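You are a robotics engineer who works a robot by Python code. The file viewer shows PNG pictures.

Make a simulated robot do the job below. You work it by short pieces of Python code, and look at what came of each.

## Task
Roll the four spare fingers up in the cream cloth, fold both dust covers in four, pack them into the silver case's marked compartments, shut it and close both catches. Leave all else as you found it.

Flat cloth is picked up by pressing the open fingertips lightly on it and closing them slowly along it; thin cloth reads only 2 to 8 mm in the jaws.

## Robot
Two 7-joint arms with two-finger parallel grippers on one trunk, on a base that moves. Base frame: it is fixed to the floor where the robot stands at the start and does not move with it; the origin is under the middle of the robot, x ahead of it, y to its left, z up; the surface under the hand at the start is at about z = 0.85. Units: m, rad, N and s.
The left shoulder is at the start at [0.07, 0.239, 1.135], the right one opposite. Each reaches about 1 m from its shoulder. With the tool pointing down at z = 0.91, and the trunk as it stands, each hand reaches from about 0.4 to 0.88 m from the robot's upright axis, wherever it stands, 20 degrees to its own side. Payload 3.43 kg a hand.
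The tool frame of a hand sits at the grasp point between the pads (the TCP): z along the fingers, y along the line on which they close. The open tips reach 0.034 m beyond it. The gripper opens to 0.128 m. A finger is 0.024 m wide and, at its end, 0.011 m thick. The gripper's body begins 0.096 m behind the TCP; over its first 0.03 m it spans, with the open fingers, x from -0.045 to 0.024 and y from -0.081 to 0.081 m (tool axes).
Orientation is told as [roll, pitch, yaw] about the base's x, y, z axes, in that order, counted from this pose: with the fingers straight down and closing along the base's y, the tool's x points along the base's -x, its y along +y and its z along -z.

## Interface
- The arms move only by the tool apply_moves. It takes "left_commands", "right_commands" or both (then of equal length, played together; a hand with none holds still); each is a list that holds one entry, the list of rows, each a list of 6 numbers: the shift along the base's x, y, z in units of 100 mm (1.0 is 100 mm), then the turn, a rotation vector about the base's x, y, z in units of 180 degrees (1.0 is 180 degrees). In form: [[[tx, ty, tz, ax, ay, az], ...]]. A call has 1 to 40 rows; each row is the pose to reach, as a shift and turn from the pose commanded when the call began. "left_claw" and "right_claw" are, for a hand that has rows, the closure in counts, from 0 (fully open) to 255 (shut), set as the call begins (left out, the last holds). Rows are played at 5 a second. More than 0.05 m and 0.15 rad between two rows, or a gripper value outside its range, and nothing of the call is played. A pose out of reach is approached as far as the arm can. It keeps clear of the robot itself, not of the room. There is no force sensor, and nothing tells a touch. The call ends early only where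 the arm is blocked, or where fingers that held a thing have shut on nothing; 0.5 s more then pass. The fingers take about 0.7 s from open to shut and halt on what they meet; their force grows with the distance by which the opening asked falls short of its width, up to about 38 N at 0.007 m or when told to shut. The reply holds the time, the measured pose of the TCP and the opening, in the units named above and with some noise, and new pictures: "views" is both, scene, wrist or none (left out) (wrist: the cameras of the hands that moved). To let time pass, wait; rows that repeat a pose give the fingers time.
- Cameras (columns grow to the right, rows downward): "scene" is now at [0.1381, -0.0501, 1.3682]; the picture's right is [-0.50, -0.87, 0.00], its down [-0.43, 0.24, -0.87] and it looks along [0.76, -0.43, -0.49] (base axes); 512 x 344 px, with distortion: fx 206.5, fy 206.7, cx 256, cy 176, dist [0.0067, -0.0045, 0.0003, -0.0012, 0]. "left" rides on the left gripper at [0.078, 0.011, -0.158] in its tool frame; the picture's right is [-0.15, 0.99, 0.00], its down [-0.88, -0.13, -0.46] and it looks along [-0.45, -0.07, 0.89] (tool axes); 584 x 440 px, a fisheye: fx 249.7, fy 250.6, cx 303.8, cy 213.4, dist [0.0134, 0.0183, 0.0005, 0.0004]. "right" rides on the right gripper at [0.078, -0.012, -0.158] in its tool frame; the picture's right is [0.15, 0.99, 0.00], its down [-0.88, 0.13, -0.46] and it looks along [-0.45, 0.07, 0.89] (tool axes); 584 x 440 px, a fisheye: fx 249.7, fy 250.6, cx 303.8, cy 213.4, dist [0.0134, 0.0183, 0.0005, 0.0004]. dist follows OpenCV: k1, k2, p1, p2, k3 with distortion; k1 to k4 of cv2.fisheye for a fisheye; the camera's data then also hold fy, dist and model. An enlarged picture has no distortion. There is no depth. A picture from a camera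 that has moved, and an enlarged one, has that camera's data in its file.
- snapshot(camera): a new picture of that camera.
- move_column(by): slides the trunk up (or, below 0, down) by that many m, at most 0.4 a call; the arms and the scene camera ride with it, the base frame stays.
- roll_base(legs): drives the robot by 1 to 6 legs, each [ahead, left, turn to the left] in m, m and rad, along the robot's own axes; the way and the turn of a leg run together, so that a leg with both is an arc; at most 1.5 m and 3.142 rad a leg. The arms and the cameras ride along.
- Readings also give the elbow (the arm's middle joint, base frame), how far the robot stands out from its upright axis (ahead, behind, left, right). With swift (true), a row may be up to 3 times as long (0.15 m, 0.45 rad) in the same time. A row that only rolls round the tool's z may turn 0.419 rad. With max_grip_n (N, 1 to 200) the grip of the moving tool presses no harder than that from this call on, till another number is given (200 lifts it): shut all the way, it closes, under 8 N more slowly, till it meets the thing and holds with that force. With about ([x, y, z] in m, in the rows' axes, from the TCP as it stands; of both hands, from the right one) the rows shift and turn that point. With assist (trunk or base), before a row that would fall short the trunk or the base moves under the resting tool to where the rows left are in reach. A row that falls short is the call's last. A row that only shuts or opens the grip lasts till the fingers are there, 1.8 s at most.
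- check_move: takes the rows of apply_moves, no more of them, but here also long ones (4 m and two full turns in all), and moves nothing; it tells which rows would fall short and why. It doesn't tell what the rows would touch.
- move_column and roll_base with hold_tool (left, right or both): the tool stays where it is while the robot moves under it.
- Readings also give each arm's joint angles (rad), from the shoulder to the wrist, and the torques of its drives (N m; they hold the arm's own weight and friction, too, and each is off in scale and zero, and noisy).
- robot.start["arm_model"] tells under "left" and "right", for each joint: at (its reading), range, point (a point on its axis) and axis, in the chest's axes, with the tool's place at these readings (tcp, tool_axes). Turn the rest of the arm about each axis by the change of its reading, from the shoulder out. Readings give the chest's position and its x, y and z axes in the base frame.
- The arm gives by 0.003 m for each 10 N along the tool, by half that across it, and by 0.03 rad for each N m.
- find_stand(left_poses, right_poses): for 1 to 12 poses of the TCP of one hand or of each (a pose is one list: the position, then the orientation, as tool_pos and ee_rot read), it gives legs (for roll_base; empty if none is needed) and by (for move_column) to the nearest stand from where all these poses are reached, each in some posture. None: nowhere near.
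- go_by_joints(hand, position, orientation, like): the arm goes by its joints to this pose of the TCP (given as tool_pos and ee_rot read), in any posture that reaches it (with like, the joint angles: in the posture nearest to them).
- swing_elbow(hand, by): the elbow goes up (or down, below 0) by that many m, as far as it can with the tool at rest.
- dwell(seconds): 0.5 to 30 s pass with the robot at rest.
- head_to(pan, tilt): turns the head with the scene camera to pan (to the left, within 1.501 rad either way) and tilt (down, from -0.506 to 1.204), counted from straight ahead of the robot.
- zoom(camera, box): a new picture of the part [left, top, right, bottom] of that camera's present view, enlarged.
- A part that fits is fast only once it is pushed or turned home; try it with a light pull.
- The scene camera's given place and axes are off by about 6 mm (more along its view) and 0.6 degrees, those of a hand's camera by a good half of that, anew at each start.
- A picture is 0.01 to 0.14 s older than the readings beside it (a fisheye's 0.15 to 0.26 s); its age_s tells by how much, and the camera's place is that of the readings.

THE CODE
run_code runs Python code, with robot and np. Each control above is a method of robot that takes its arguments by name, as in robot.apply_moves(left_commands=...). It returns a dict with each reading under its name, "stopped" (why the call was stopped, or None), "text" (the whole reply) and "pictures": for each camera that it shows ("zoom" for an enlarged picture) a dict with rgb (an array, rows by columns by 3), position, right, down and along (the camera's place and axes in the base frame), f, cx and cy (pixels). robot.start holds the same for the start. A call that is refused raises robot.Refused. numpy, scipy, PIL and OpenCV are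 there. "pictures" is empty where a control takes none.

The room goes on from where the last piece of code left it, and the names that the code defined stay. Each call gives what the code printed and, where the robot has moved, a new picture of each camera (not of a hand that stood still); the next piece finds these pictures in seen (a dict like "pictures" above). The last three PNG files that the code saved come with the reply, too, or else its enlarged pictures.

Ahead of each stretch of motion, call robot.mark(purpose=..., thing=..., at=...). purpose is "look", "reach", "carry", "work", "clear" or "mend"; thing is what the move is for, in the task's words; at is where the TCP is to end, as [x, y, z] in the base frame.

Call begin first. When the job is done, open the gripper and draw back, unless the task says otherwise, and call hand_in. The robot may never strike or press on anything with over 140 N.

Request:
begin()

```text
The code runs in /workdir/runs/start0.
time_s: 0.0
left_tool_pos: [0.6767, -0.0132, 1.0763]
left_ee_rot: [0.002, 0.002, 0.0]
left_finger_gap: 0.128
left_joint angles: [1.873, 0.127, -1.592, 1.164, -1.304, 1.703, -2.091]
left_joint torques: [31.58, 1.91, 9.84, -0.16, 0.22, -0.04, -0.43]
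left_elbow: [0.48, 0.262, 1.262]
right_tool_pos: [0.4165, -0.4643, 1.0481]
right_ee_rot: [0.002, 0.0, 0.002]
right_finger_gap: 0.128
right_joint angles: [-0.051, 2.096, 0.103, 2.129, 2.044, -1.333, 0.541]
right_joint torques: [8.54, 17.85, 8.68, -4.79, -0.14, -0.04, -0.05]
right_elbow: [0.113, -0.608, 1.351]
trunk travel left (down, up): [-0.615, 0.325]
robot x, y, heading: [0.0008, 0.0005, 0.002]
stands out: [0.73, 0.3, 0.33, 0.7]
chest position: [0.0041, -0.0021, 1.1345]
chest axes: [[1.0, 0.0, -0.0036], [0.0, 1.0, 0.0018], [0.0036, -0.0018, 1.0]]
head pan, tilt: [-0.52, 0.511]
at 0 s; pictures: scene, right, left
```

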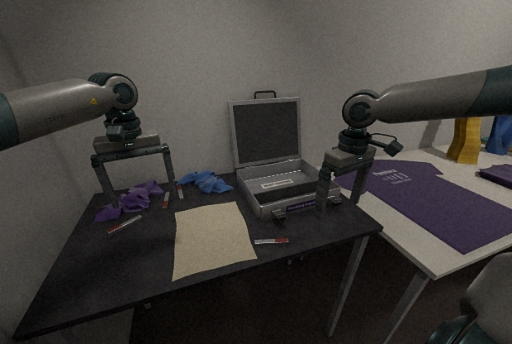

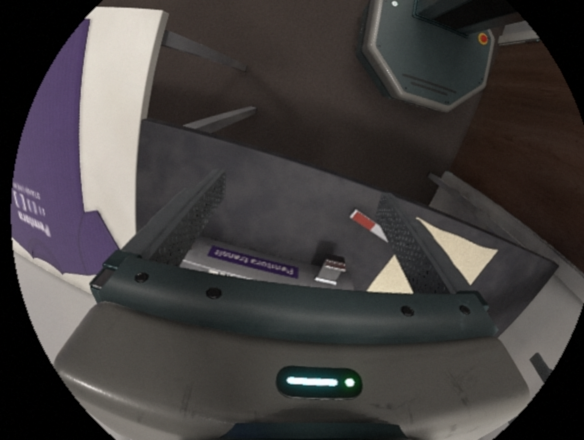

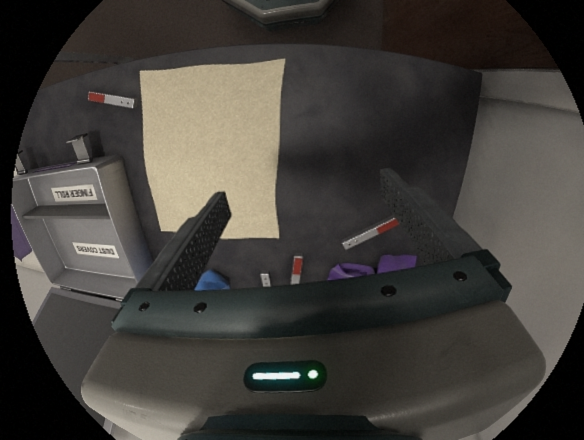

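```python
import numpy as np, cv2, json
from PIL import Image
print(robot.start.keys())
for k,v in robot.start['pictures'].items():
    print(k, {kk:(vv if kk!='rgb' else vv.shape) for kk,vv in v.items()})
print(robot.start['arm_model'])
z1=robot.zoom(camera='scene', box=[80,150,250,264])
z2=robot.zoom(camera='scene', box=[215,80,385,260])
z3=robot.zoom(camera='scene', box=[150,185,310,292])
for z in (z1,z2,z3):
    print({kk:(vv if kk!='rgb' else vv.shape) for kk,vv in z['pictures']['zoom'].items()})
```

```text
dict_keys(['stopped', 'text', 'time_s', 'left_tool_pos', 'left_ee_rot', 'left_finger_gap', 'left_joint angles', 'left_joint torques', 'left_elbow', 'right_tool_pos', 'right_ee_rot', 'right_finger_gap', 'right_joint angles', 'right_joint torques', 'right_elbow', 'trunk travel left (down, up)', 'robot x, y, heading', 'stands out', 'chest position', 'chest axes', 'head pan, tilt', 'pictures', 'arm_model'])
scene {'position': array([ 0.1381, -0.0501,  1.3682]), 'right': array([-4.962e-01, -8.682e-01,  2.000e-04]), 'down': array([-0.4279,  0.2443, -0.8702]), 'along': array([ 0.7554, -0.4319, -0.4927]), 'f': 206.5, 'cx': 256.0, 'cy': 176.0, 'fy': 206.7, 'dist': array([ 0.0067, -0.0045,  0.0003, -0.0012,  0.    ]), 'model': 'radial', 'age_s': 0.021, 'rgb': (344, 512, 3)}
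right {'position': array([ 0.3393, -0.4768,  1.2066]), 'right': array([-0.1482,  0.9889,  0.0026]), 'down': array([0.8802, 0.1307, 0.4564]), 'along': array([ 0.4511,  0.0699, -0.8898]), 'f': 249.7, 'cx': 303.8, 'cy': 213.4, 'fy': 250.6, 'dist': array([0.0134, 0.0183, 0.0005, 0.0004]), 'model': 'fisheye', 'age_s': 0.231, 'rgb': (440, 584, 3)}
left {'position': array([ 0.5992, -0.0037,  1.2353]), 'right': array([0.1456, 0.9893, 0.0024]), 'down': array([ 0.8815, -0.1308,  0.4538]), 'along': array([ 0.4493, -0.0639, -0.8911]), 'f': 249.7, 'cx': 303.8, 'cy': 213.4, 'fy': 250.6, 'dist': array([0.0134, 0.0183, 0.0005, 0.0004]), 'model': 'fisheye', 'age_s': 0.204, 'rgb': (440, 584, 3)}
{'left': {'at': [1.87239, 0.12793, -1.59139, 1.16379, -1.30359, 1.70362, -2.09003], 'range': [[-1.15192, 2.96706], [-0.40143, 2.56563], [-2.56563, 2.56563], [0.03491, 2.51327], [-2.86234, 2.86234], [-2.00713, 2.00713], [-3.00197, 3.00197]], 'point': [[0.0659, 0.1654, 0.0003], [0.0659, 0.2415, 0.0002], [0.1875, 0.258, 0.0384], [0.4753, 0.264, 0.1284], [0.555, 0.1881, 0.1518], [0.6676, -0.0088, 0.1831], [0.6679, -0.0089, 0.1281]], 'axis': [[0.0, -1.0, 0.0018], [-0.3004, 0.0018, 0.9538], [-0.946, -0.1281, -0.2977], [0.2979, 0.0186, -0.9544], [-0.4918, 0.8599, -0.1367], [0.8678, 0.4969, 0.0038], [-0.0054, 0.0018, 1.0]], 'slides': [False, False, False, False, False, False, False], 'tcp': [0.6689, -0.0092, -0.0529], 'tool_axes': [[-1.0, -0.0008, -0.0054], [-0.0008, 1.0, -0.0018], [0.0054, -0.0018, -1.0]]}, 'right': {'at': [-0.05079, 2.09579, 0.10332, 2.1293, 2.04413, -1.33273, 0.54123], 'range': [[-1.15192, 2.96706], [-0.40143, 2.56563], [-2.56563, 2.56563], [0.03491, 2.51327], [-2.86234, 2.86234], [-2.00713, 2.00713], [-3.00197, 3.00197]], 'point': [[0.0659, -0.1612, 0.0009], [0.0659, -0.2374, 0.001],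 [0.0689, -0.3484, 0.0656], [0.1086, -0.606, 0.2176], [0.2163, -0.5749, 0.2074], [0.4071, -0.46, 0.1547], [0.4075, -0.4601, 0.0997]], 'axis': [[0.0, -1.0, 0.0018], [-0.9989, 0.0001, 0.0471], [0.0236, -0.8644, 0.5023], [-0.0625, 0.5001, 0.8637], [0.8336, 0.502, -0.2304], [0.517, -0.856, 0.0053], [0.0075, -0.0017, -1.0]], 'slides': [False, False, False, False, False, False, False], 'tcp': [0.4088, -0.4604, -0.0813], 'tool_axes': [[-1.0, -0.0022, -0.0075], [-0.0021, 1.0, -0.0017], [0.0075, -0.0017, -1.0]]}}
{'position': array([ 0.1381, -0.0501,  1.3682]), 'right': array([-4.962e-01, -8.682e-01,  2.000e-04]), 'down': array([-0.4279,  0.2443, -0.8702]), 'along': array([ 0.7554, -0.4319, -0.4927]), 'f': 625.4, 'cx': 529.9, 'cy': 79.2, 'age_s': 0.021, 'rgb': (346, 512, 3)}
{'position': array([ 0.1381, -0.0501,  1.3682]), 'right': array([-4.962e-01, -8.682e-01,  2.000e-04]), 'down': array([-0.4279,  0.2443, -0.8702]), 'along': array([ 0.7554, -0.4319, -0.4927]), 'f': 397.3, 'cx': 171.2, 'cy': 184.3, 'age_s': 0.021, 'rgb': (346, 512, 3)}
{'position': array([ 0.1381, -0.0501,  1.3682]), 'right': array([-4.962e-01, -8.682e-01,  2.000e-04]), 'down': array([-0.4279,  0.2443, -0.8702]), 'along': array([ 0.7554, -0.4319, -0.4927]), 'f': 662.2, 'cx': 338.8, 'cy': -27.1, 'age_s': 0.021, 'rgb': (346, 512, 3)}
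at 0 s; pictures: 002_zoom.png, 003_zoom.png, 004_zoom.png
```

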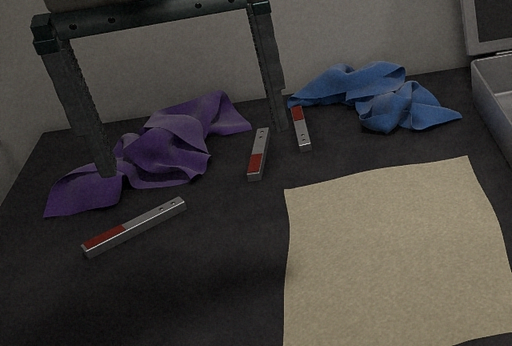

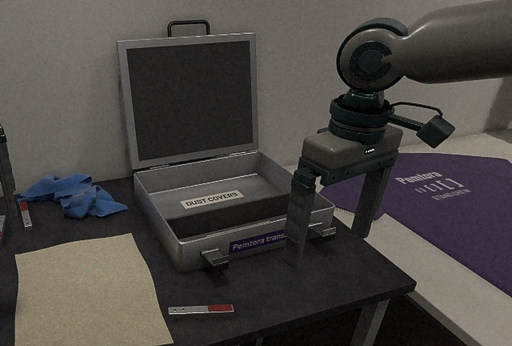

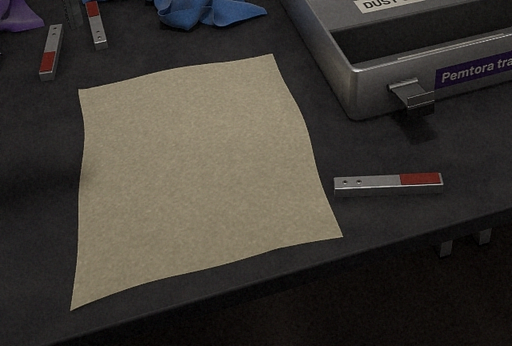

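```python
import os
def cam_R(p): return np.array([p['right'],p['down'],p['along']],float)
def project(p,P):
    P=np.asarray(P,float); sh=P.shape[:-1]
    Q=(P.reshape(-1,3)-p['position'])@cam_R(p).T
    fx=p['f']; fy=p.get('fy',fx); m=p.get('model',None)
    if m=='fisheye':
        r=np.hypot(Q[:,0],Q[:,1]); th=np.arctan2(r,Q[:,2]); k=p['dist']
        td=th*(1+k[0]*th**2+k[1]*th**4+k[2]*th**6+k[3]*th**8)
        s=td/np.maximum(r,1e-9); x=Q[:,0]*s; y=Q[:,1]*s
        bad=th>1.45
    else:
        bad=Q[:,2]<1e-3
        z=np.where(bad,1,Q[:,2]); x=Q[:,0]/z; y=Q[:,1]/z
        if m=='radial':
            k1,k2,p1,p2,k3=p['dist']; r2=x*x+y*y; bad|=r2>4
            g=1+k1*r2+k2*r2**2+k3*r2**3
            x,y=x*g+2*p1*x*y+p2*(r2+2*x*x), y*g+p1*(r2+2*y*y)+2*p2*x*y
    uv=np.stack([fx*x+p['cx'],fy*y+p['cy']],-1); uv[bad]=-1e4
    return uv.reshape(*sh,2)
def ray(p,uv):
    uv=np.asarray(uv,float).reshape(-1,2); fx=p['f']; fy=p.get('fy',fx); m=p.get('model',None)
    x=(uv[:,0]-p['cx'])/fx; y=(uv[:,1]-p['cy'])/fy
    if m=='fisheye':
        td=np.hypot(x,y); k=p['dist']; th=td.copy()
        for _ in range(20): th=td/(1+k[0]*th**2+k[1]*th**4+k[2]*th**6+k[3]*th**8)
        s=np.sin(th)/np.maximum(td,1e-9); d=np.stack([x*s,y*s,np.cos(th)],-1)
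    else:
        if m=='radial':
            K=np.array([[fx,0,p['cx']],[0,fy,p['cy']],[0,0,1]])
            u=cv2.undistortPoints(uv.reshape(-1,1,2),K,np.array(p['dist'])).reshape(-1,2); x,y=u[:,0],u[:,1]
        d=np.stack([x,y,np.ones_like(x)],-1); d/=np.linalg.norm(d,axis=1,keepdims=True)
    return d@cam_R(p)
def onz(p,uv,z):
    d=ray(p,uv); t=(z-p['position'][2])/d[:,2]
    return np.squeeze(p['position']+d*t[:,None])
def tri(*pairs):
    A=np.zeros((3,3)); b=np.zeros(3); L=[]
    for p,uv in pairs:
        d=ray(p,uv)[0]; M=np.eye(3)-np.outer(d,d); A+=M; b+=M@p['position']; L.append((M,p['position']))
    X=np.linalg.solve(A,b)
    return X,[float(np.linalg.norm(M@(X-o))) for M,o in L]
def ortho(ps,xr,yr,z,res=0.001):
    # picture: up = +x, left = +y
    xs=np.arange(xr[1],xr[0],-res); ys=np.arange(yr[1],yr[0],-res)
    X,Y=np.meshgrid(xs,ys,indexing='ij'); P=np.stack([X,Y,np.full_like(X,z)],-1)
    out=np.zeros(X.shape+(3,),np.uint8); best=np.full(X.shape,-1.0)
    if isinstance(ps,dict): ps=[ps]
    for p in ps:
        uv=project(p,P).astype(np.float32); h,w=p['rgb'].shape[:2]
        im=cv2.remap(np.ascontiguousarray(p['rgb']),uv[...,0],uv[...,1],cv2.INTER_CUBIC)
        mg=np.minimum(np.minimum(uv[...,0],w-1-uv[...,0]),np.minimum(uv[...,1],h-1-uv[...,1]))
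        sc=np.where(mg>1,p['f']+mg*0.01,-1); m=sc>best
        out[m]=im[m]; best[m]=sc[m]
    return out
def gam(im,g=0.7): return (255*(im/255.)**g).astype(np.uint8)
def grid(im,xr,yr,res,step=0.05,alpha=0.25):
    im=im.copy(); o=im.copy()
    for x in np.arange(np.ceil(xr[0]/step)*step,xr[1],step):
        r=int(round((xr[1]-x)/res)); cv2.line(o,(0,r),(im.shape[1],r),(0,255,0),1)
    for y in np.arange(np.ceil(yr[0]/step)*step,yr[1],step):
        c=int(round((yr[1]-y)/res)); cv2.line(o,(c,0),(c,im.shape[0]),(0,255,0),1)
    im=cv2.addWeighted(o,alpha,im,1-alpha,0)
    for x in np.arange(np.ceil(xr[0]/step)*step,xr[1],step):
        r=int(round((xr[1]-x)/res)); cv2.putText(im,'%.2f'%x,(2,r-2),0,0.38,(255,255,0),1)
    for y in np.arange(np.ceil(yr[0]/step)*step,yr[1],step):
        c=int(round((yr[1]-y)/res)); cv2.putText(im,'%.2f'%y,(c+2,11),0,0.38,(255,255,0),1)
    return im
def save(im,name): Image.fromarray(im).save(name)
def zoom(cam,box): return robot.zoom(camera=cam,box=[float(b) for b in box])['pictures']['zoom']
def tiles(cam,box,w=120,h=80):
    out=[]
    nx=max(1,int(np.ceil((box[2]-box[0]-10)/(w-10)))); ny=max(1,int(np.ceil((box[3]-box[1]-10)/(h-10))))
    for x in np.linspace(box[0],max(box[0],box[2]-w),nx):
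        for y in np.linspace(box[1],max(box[1],box[3]-h),ny):
            out.append(zoom(cam,[x,y,x+w,y+h]))
    return out
S0=robot.start['pictures']['scene']; L0=robot.start['pictures']['left']; R0=robot.start['pictures']['right']
T0=tiles('scene',[10,150,400,344])
print(len(T0))
xr=(0.25,1.05); yr=(-0.8,0.4)
save(grid(gam(ortho(T0+[S0],xr,yr,0.85,0.001)),xr,yr,0.001),'top0.png')
save(grid(gam(ortho([L0],xr,yr,0.85,0.001)),xr,yr,0.001),'top0L.png')
save(grid(gam(ortho([R0],xr,yr,0.85,0.001)),xr,yr,0.001),'top0R.png')
```

```text
12
at 0 s; pictures: top0.png, top0L.png, top0R.png
```

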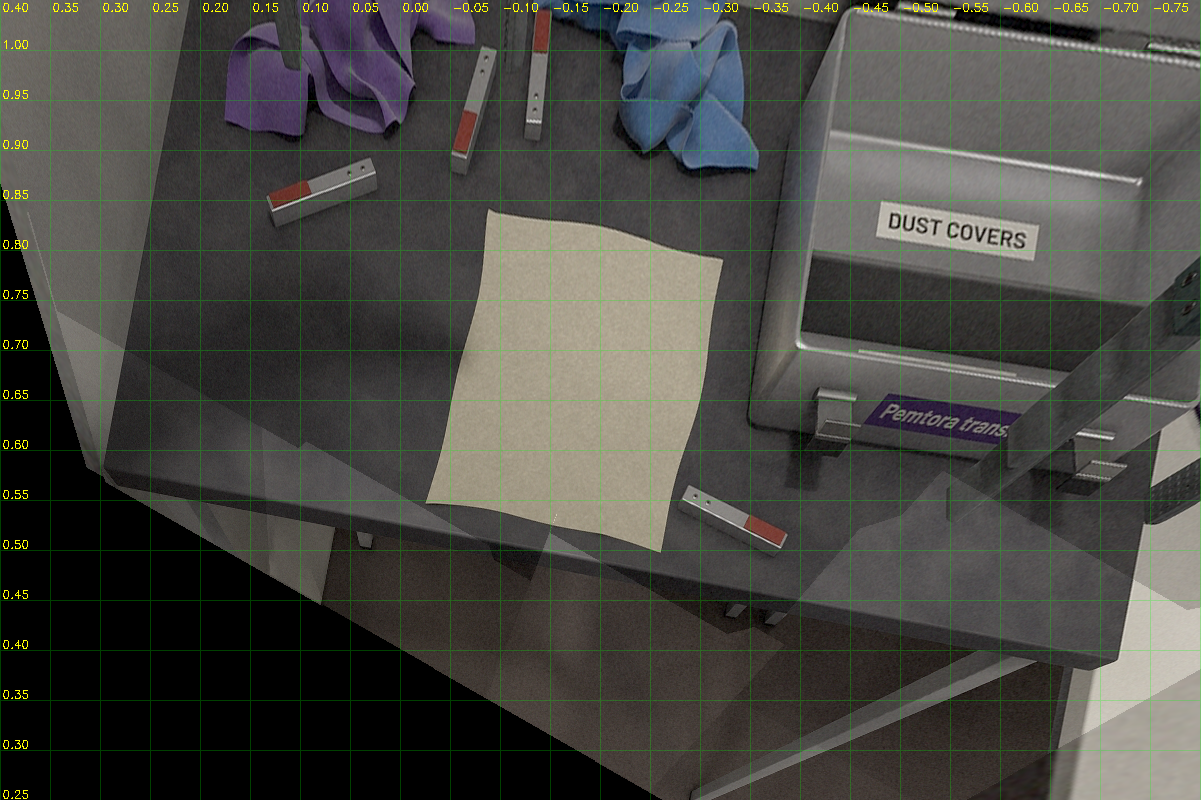

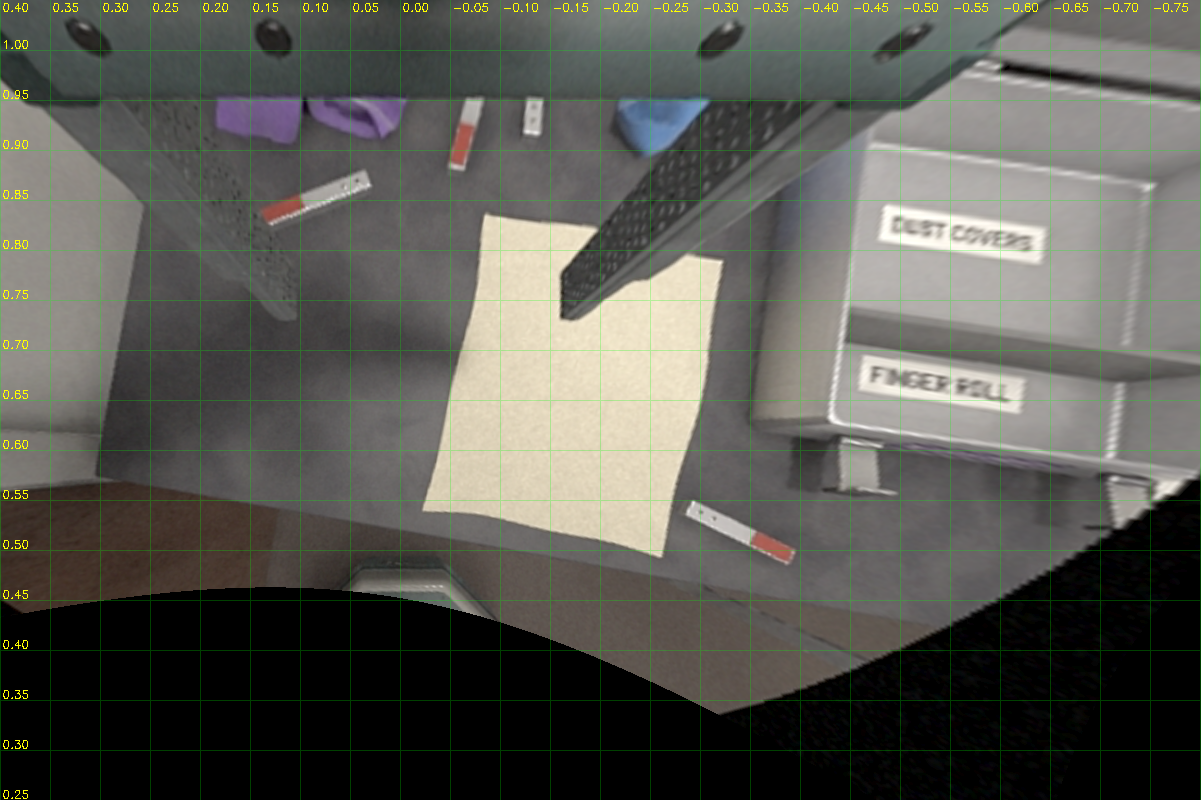

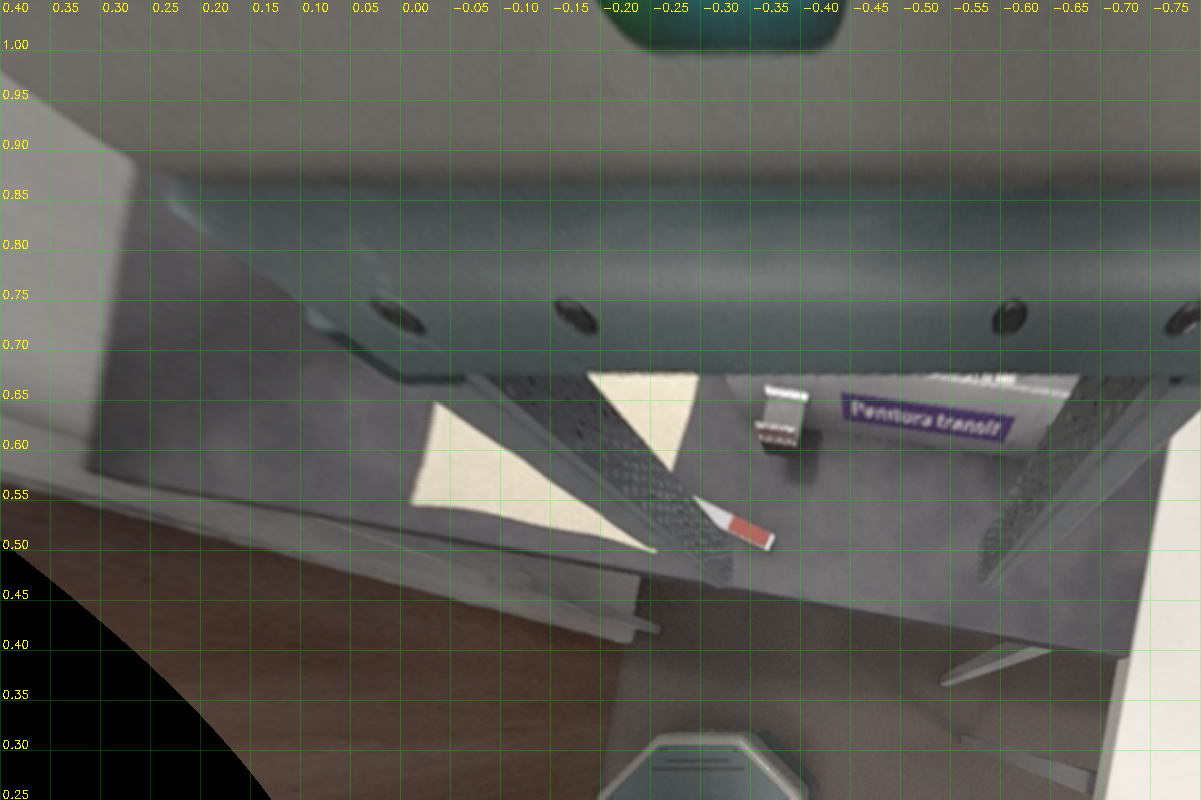

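```python
xr=(0.75,1.3); yr=(-0.5,0.35)
T1=tiles('scene',[80,150,250,235],w=86,h=58)
save(grid(gam(ortho(T1+T0+[S0],xr,yr,0.85,0.0007)),xr,yr,0.0007),'top1.png')
a=zoom('scene',[255,190,315,230]); b=zoom('scene',[305,180,365,220]); c=zoom('scene',[220,85,310,145]); d=zoom('scene',[222,140,312,200])
save(gam(np.vstack([np.hstack([a['rgb'],b['rgb']]),np.hstack([c['rgb'],d['rgb']])])),'case_s.png')
za,zb,zc,zd=a,b,c,d
e=zoom('left',[50,120,110,165]); f=zoom('left',[0,135,60,180]); g=zoom('right',[300,245,360,290]); h=zoom('left',[0,150,200,300])
print([x['rgb'].shape for x in (e,f,g,h)])
save(gam(np.vstack([np.hstack([e['rgb'],f['rgb']]),np.hstack([g['rgb'],h['rgb']])])),'case_w.png')
ze,zf,zg,zh=e,f,g,h
```

```text
[(584, 584, 3), (584, 584, 3), (584, 584, 3), (584, 584, 3)]
at 0 s; pictures: top1.png, case_s.png, case_w.png
```

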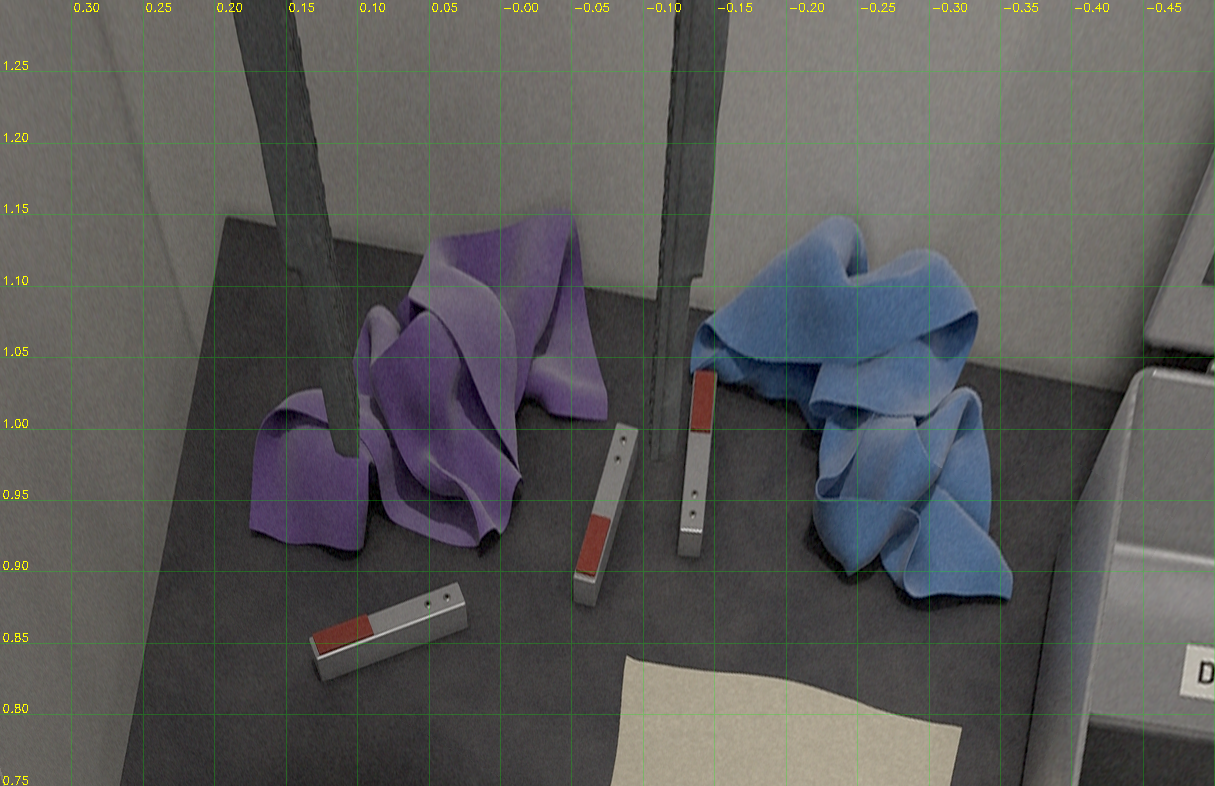

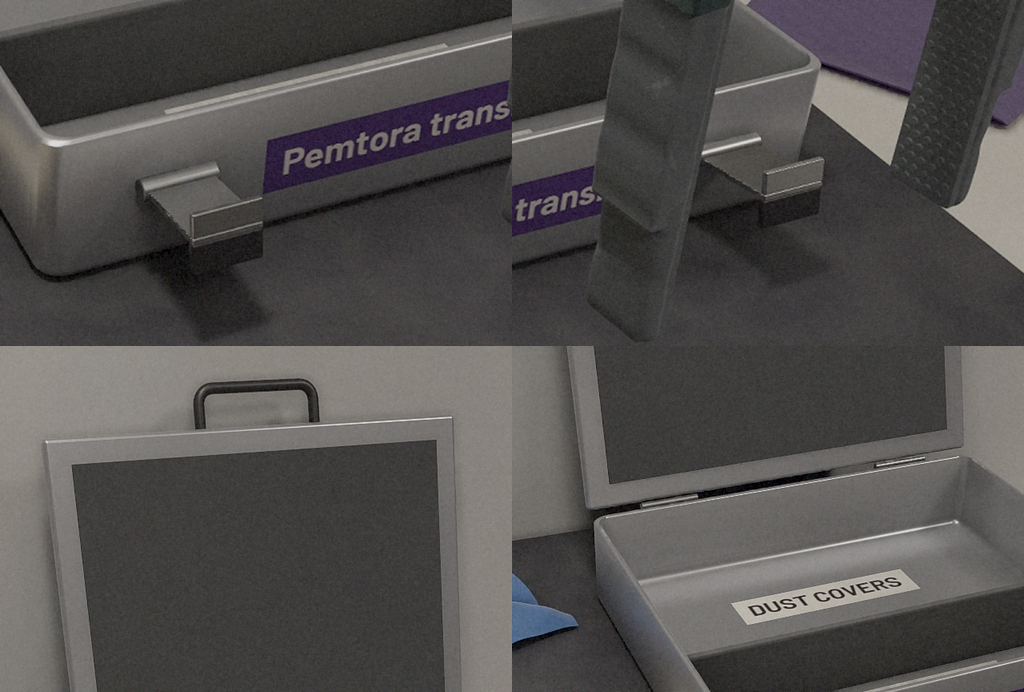

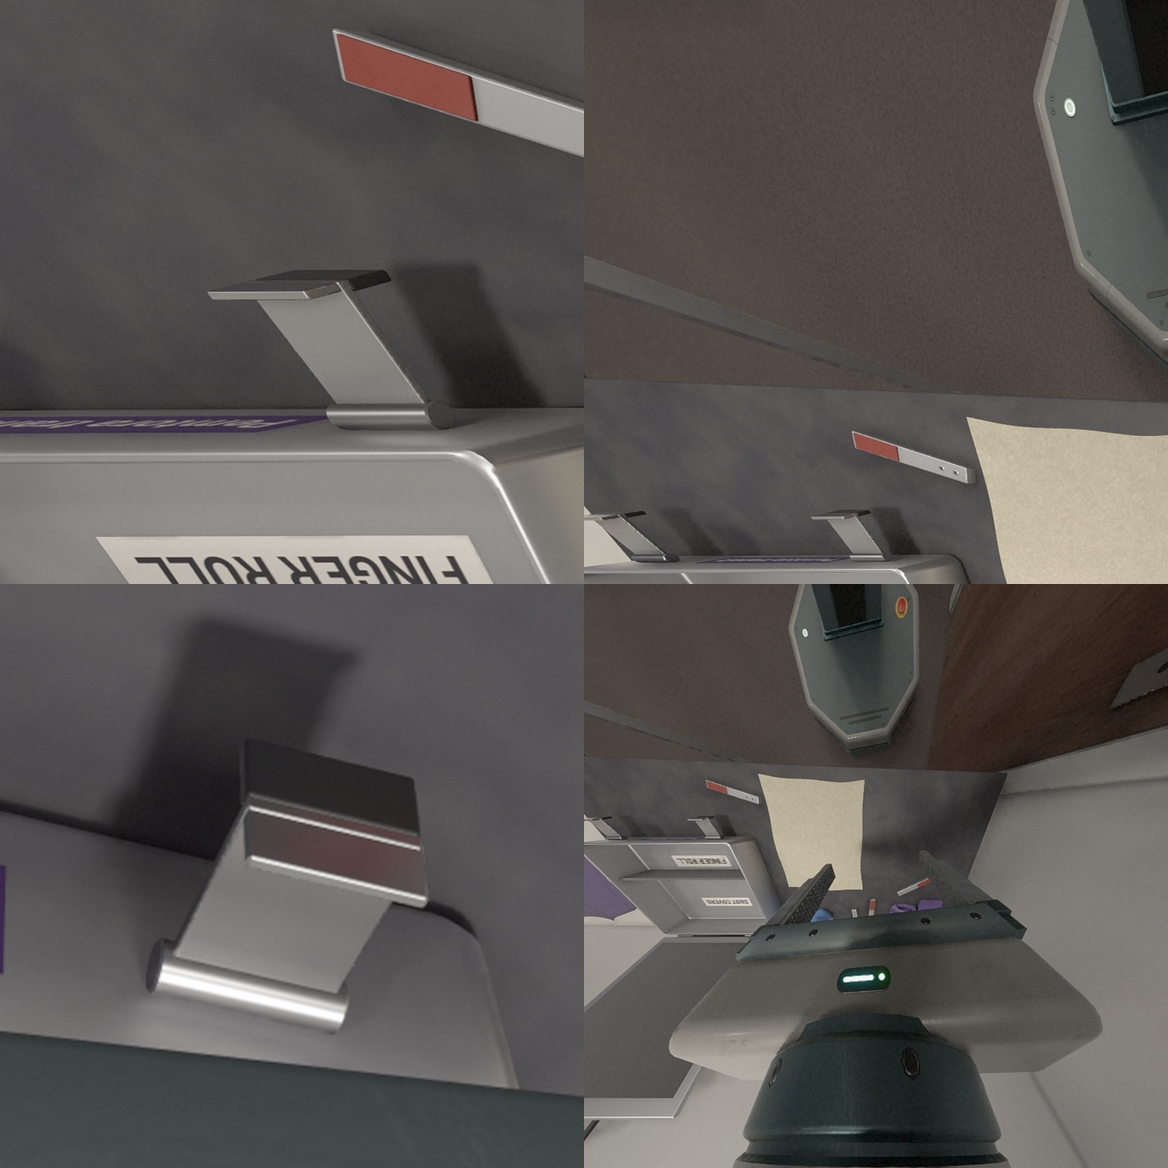

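```python
import time
th=np.radians(-10.5)
U=np.array([np.cos(th),np.sin(th),0]); V=np.array([-np.sin(th),np.cos(th),0]); Z=np.array([0,0,1.])
RT=np.array([U,V,Z]).T
def W(u,v=None,z=None):
    p=np.asarray(u,float) if v is None else np.array([u,v,z],float)
    return p@RT.T
def Tb(P): return np.asarray(P,float)@RT
def orthoT(ps,ur,vr,z,res=0.001):
    if isinstance(ps,dict): ps=[ps]
    qs=[]
    for p in ps:
        q=dict(p)
        for k in ('position','right','down','along'): q[k]=Tb(p[k])
        qs.append(q)
    return ortho(qs,ur,vr,z,res)
def top(ps,ur,vr,z=0.85,res=0.001,name='top.png',g=0.7,step=0.05,alpha=0.2):
    im=grid(gam(orthoT(ps,ur,vr,z,res),g),ur,vr,res,step,alpha)
    if name: save(im,name)
    return im
np.set_printoptions(precision=4,suppress=True,linewidth=160)
# catch triangulation
print('hook top left corner',[Tb(x) if i==0 else x for i,x in enumerate(tri((za,(191,213)),(ze,(307,296)),(zg,(428,905-584))))])
print('hook top right corner',[Tb(x) if i==0 else x for i,x in enumerate(tri((za,(261,197)),(ze,(209,296)),(zg,(247,862-584))))])
print('tab bottom left',[Tb(x) if i==0 else x for i,x in enumerate(tri((za,(191,276)),(ze,(386,271)),(zg,(415,778-584))))])
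print('hinge left end',[Tb(x) if i==0 else x for i,x in enumerate(tri((za,(143,191)),(ze,(440,415)),(zg,(343,1010-584))))])
print('hinge right end',[Tb(x) if i==0 else x for i,x in enumerate(tri((za,(216,172)),(ze,(329,416)),(zg,(155,966-584))))])
print('rim front left',[Tb(x) if i==0 else x for i,x in enumerate(tri((za,(55,141)),(ze,(481,459))))])
LT=[zoom('left',b) for b in ([20,150,130,260],[40,220,150,330],[130,50,290,210],[80,80,140,140],[250,230,330,310],[330,200,420,290],[180,240,250,310])]
top(T0+T1+[S0],(0.48,1.2),(-0.7,0.45),name='tS.png')
top(LT+[L0],(0.48,1.2),(-0.7,0.45),name='tL.png')
top(LT+[L0],(0.58,1.1),(-0.7,-0.1),z=0.92,res=0.0006,name='tL2.png')
```

```text
hook top left corner [array([ 0.6291, -0.2674,  0.9182]), [0.0026031805033115436, 0.00031470597230103046, 0.0026926152982427428]]
hook top right corner [array([ 0.6306, -0.299 ,  0.9173]), [0.0029627168994286013, 0.00033297440691695406, 0.0030754954985990385]]
tab bottom left [array([ 0.6235, -0.2672,  0.8908]), [0.002375154473337159, 0.000393052087577312, 0.00243480965173961]]
hinge left end [array([ 0.6699, -0.2639,  0.8993]), [0.0037908747747824986, 0.0007839681444996755, 0.0036373356710228126]]
hinge right end [array([ 0.671 , -0.2998,  0.9002]), [0.003884366883637473, 0.001244566576043619, 0.002965095247186014]]
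rim front left [array([ 0.679 , -0.2305,  0.9232]), [0.0004903923110619097, 0.0004903923110618537]]
at 0 s; pictures: tS.png, tL.png, tL2.png
```

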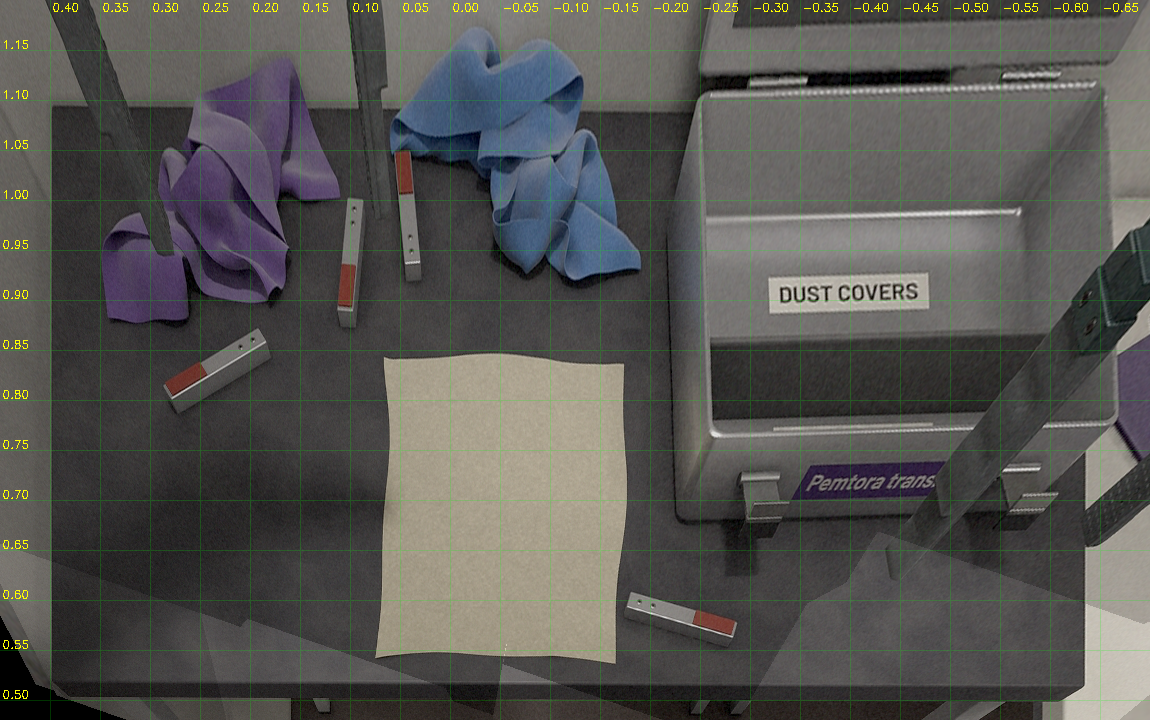

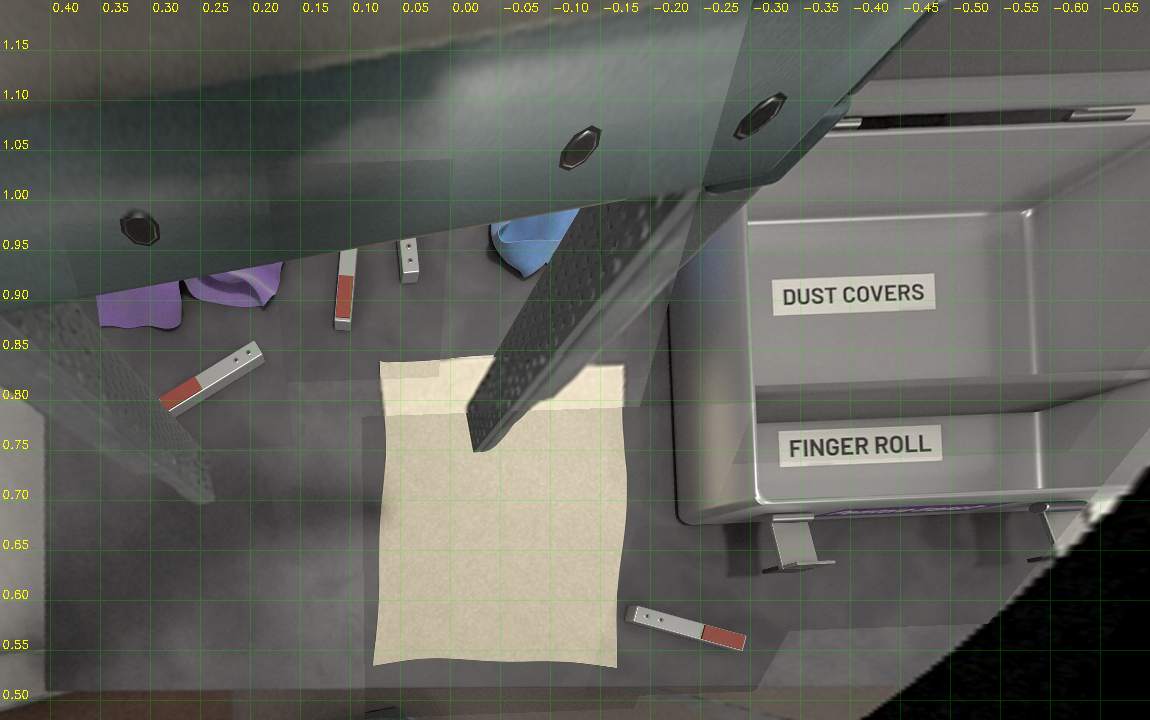

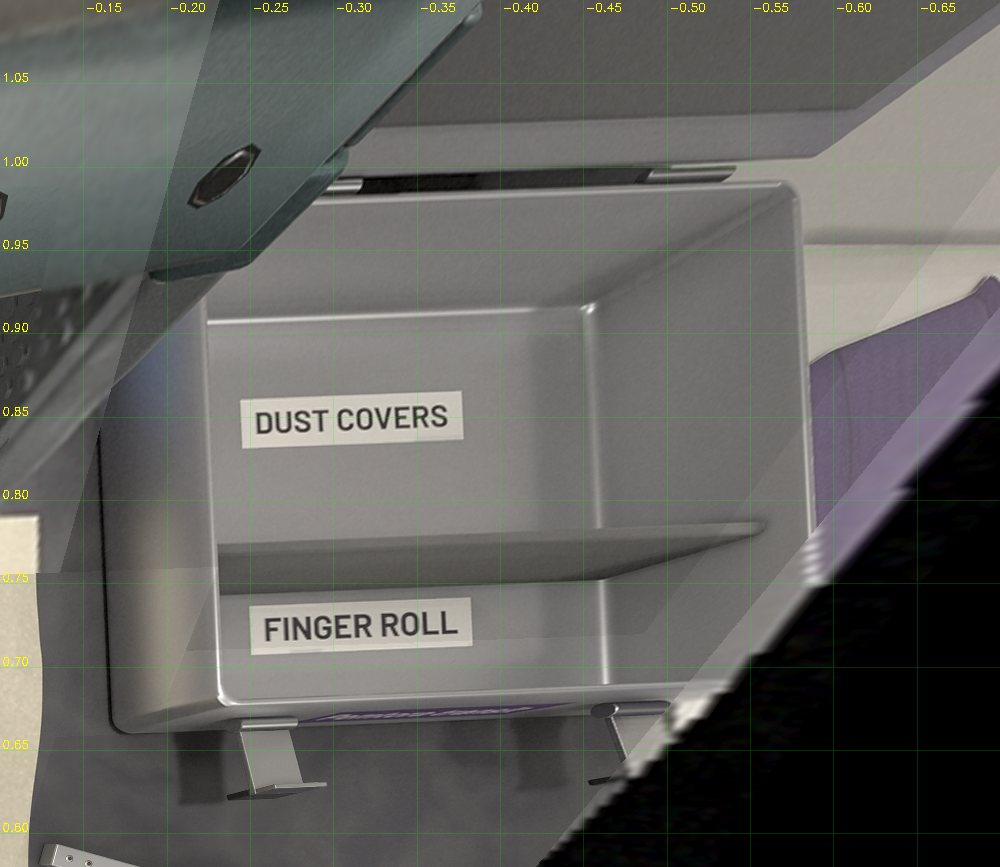

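```python
a=zoom('left',[0,0,584,440]); b=zoom('right',[0,0,584,440]); c=zoom('left',[380,0,584,200]); d=zoom('right',[100,0,330,200])
save(gam(np.vstack([np.hstack([a['rgb'],b['rgb']]),np.hstack([c['rgb'],d['rgb']])]),0.6),'room.png')
wa,wb,wc,wd=a,b,c,d
top([wb,wd,R0],(-0.5,1.2),(-1.3,0.7),z=0.0,res=0.002,name='floor.png',step=0.1,g=0.55)
top([wb,wd,R0],(-0.5,1.2),(-1.3,0.7),z=0.85,res=0.002,name='tabR.png',step=0.1,g=0.55)
```

```text
at 0 s; pictures: room.png, floor.png, tabR.png
```

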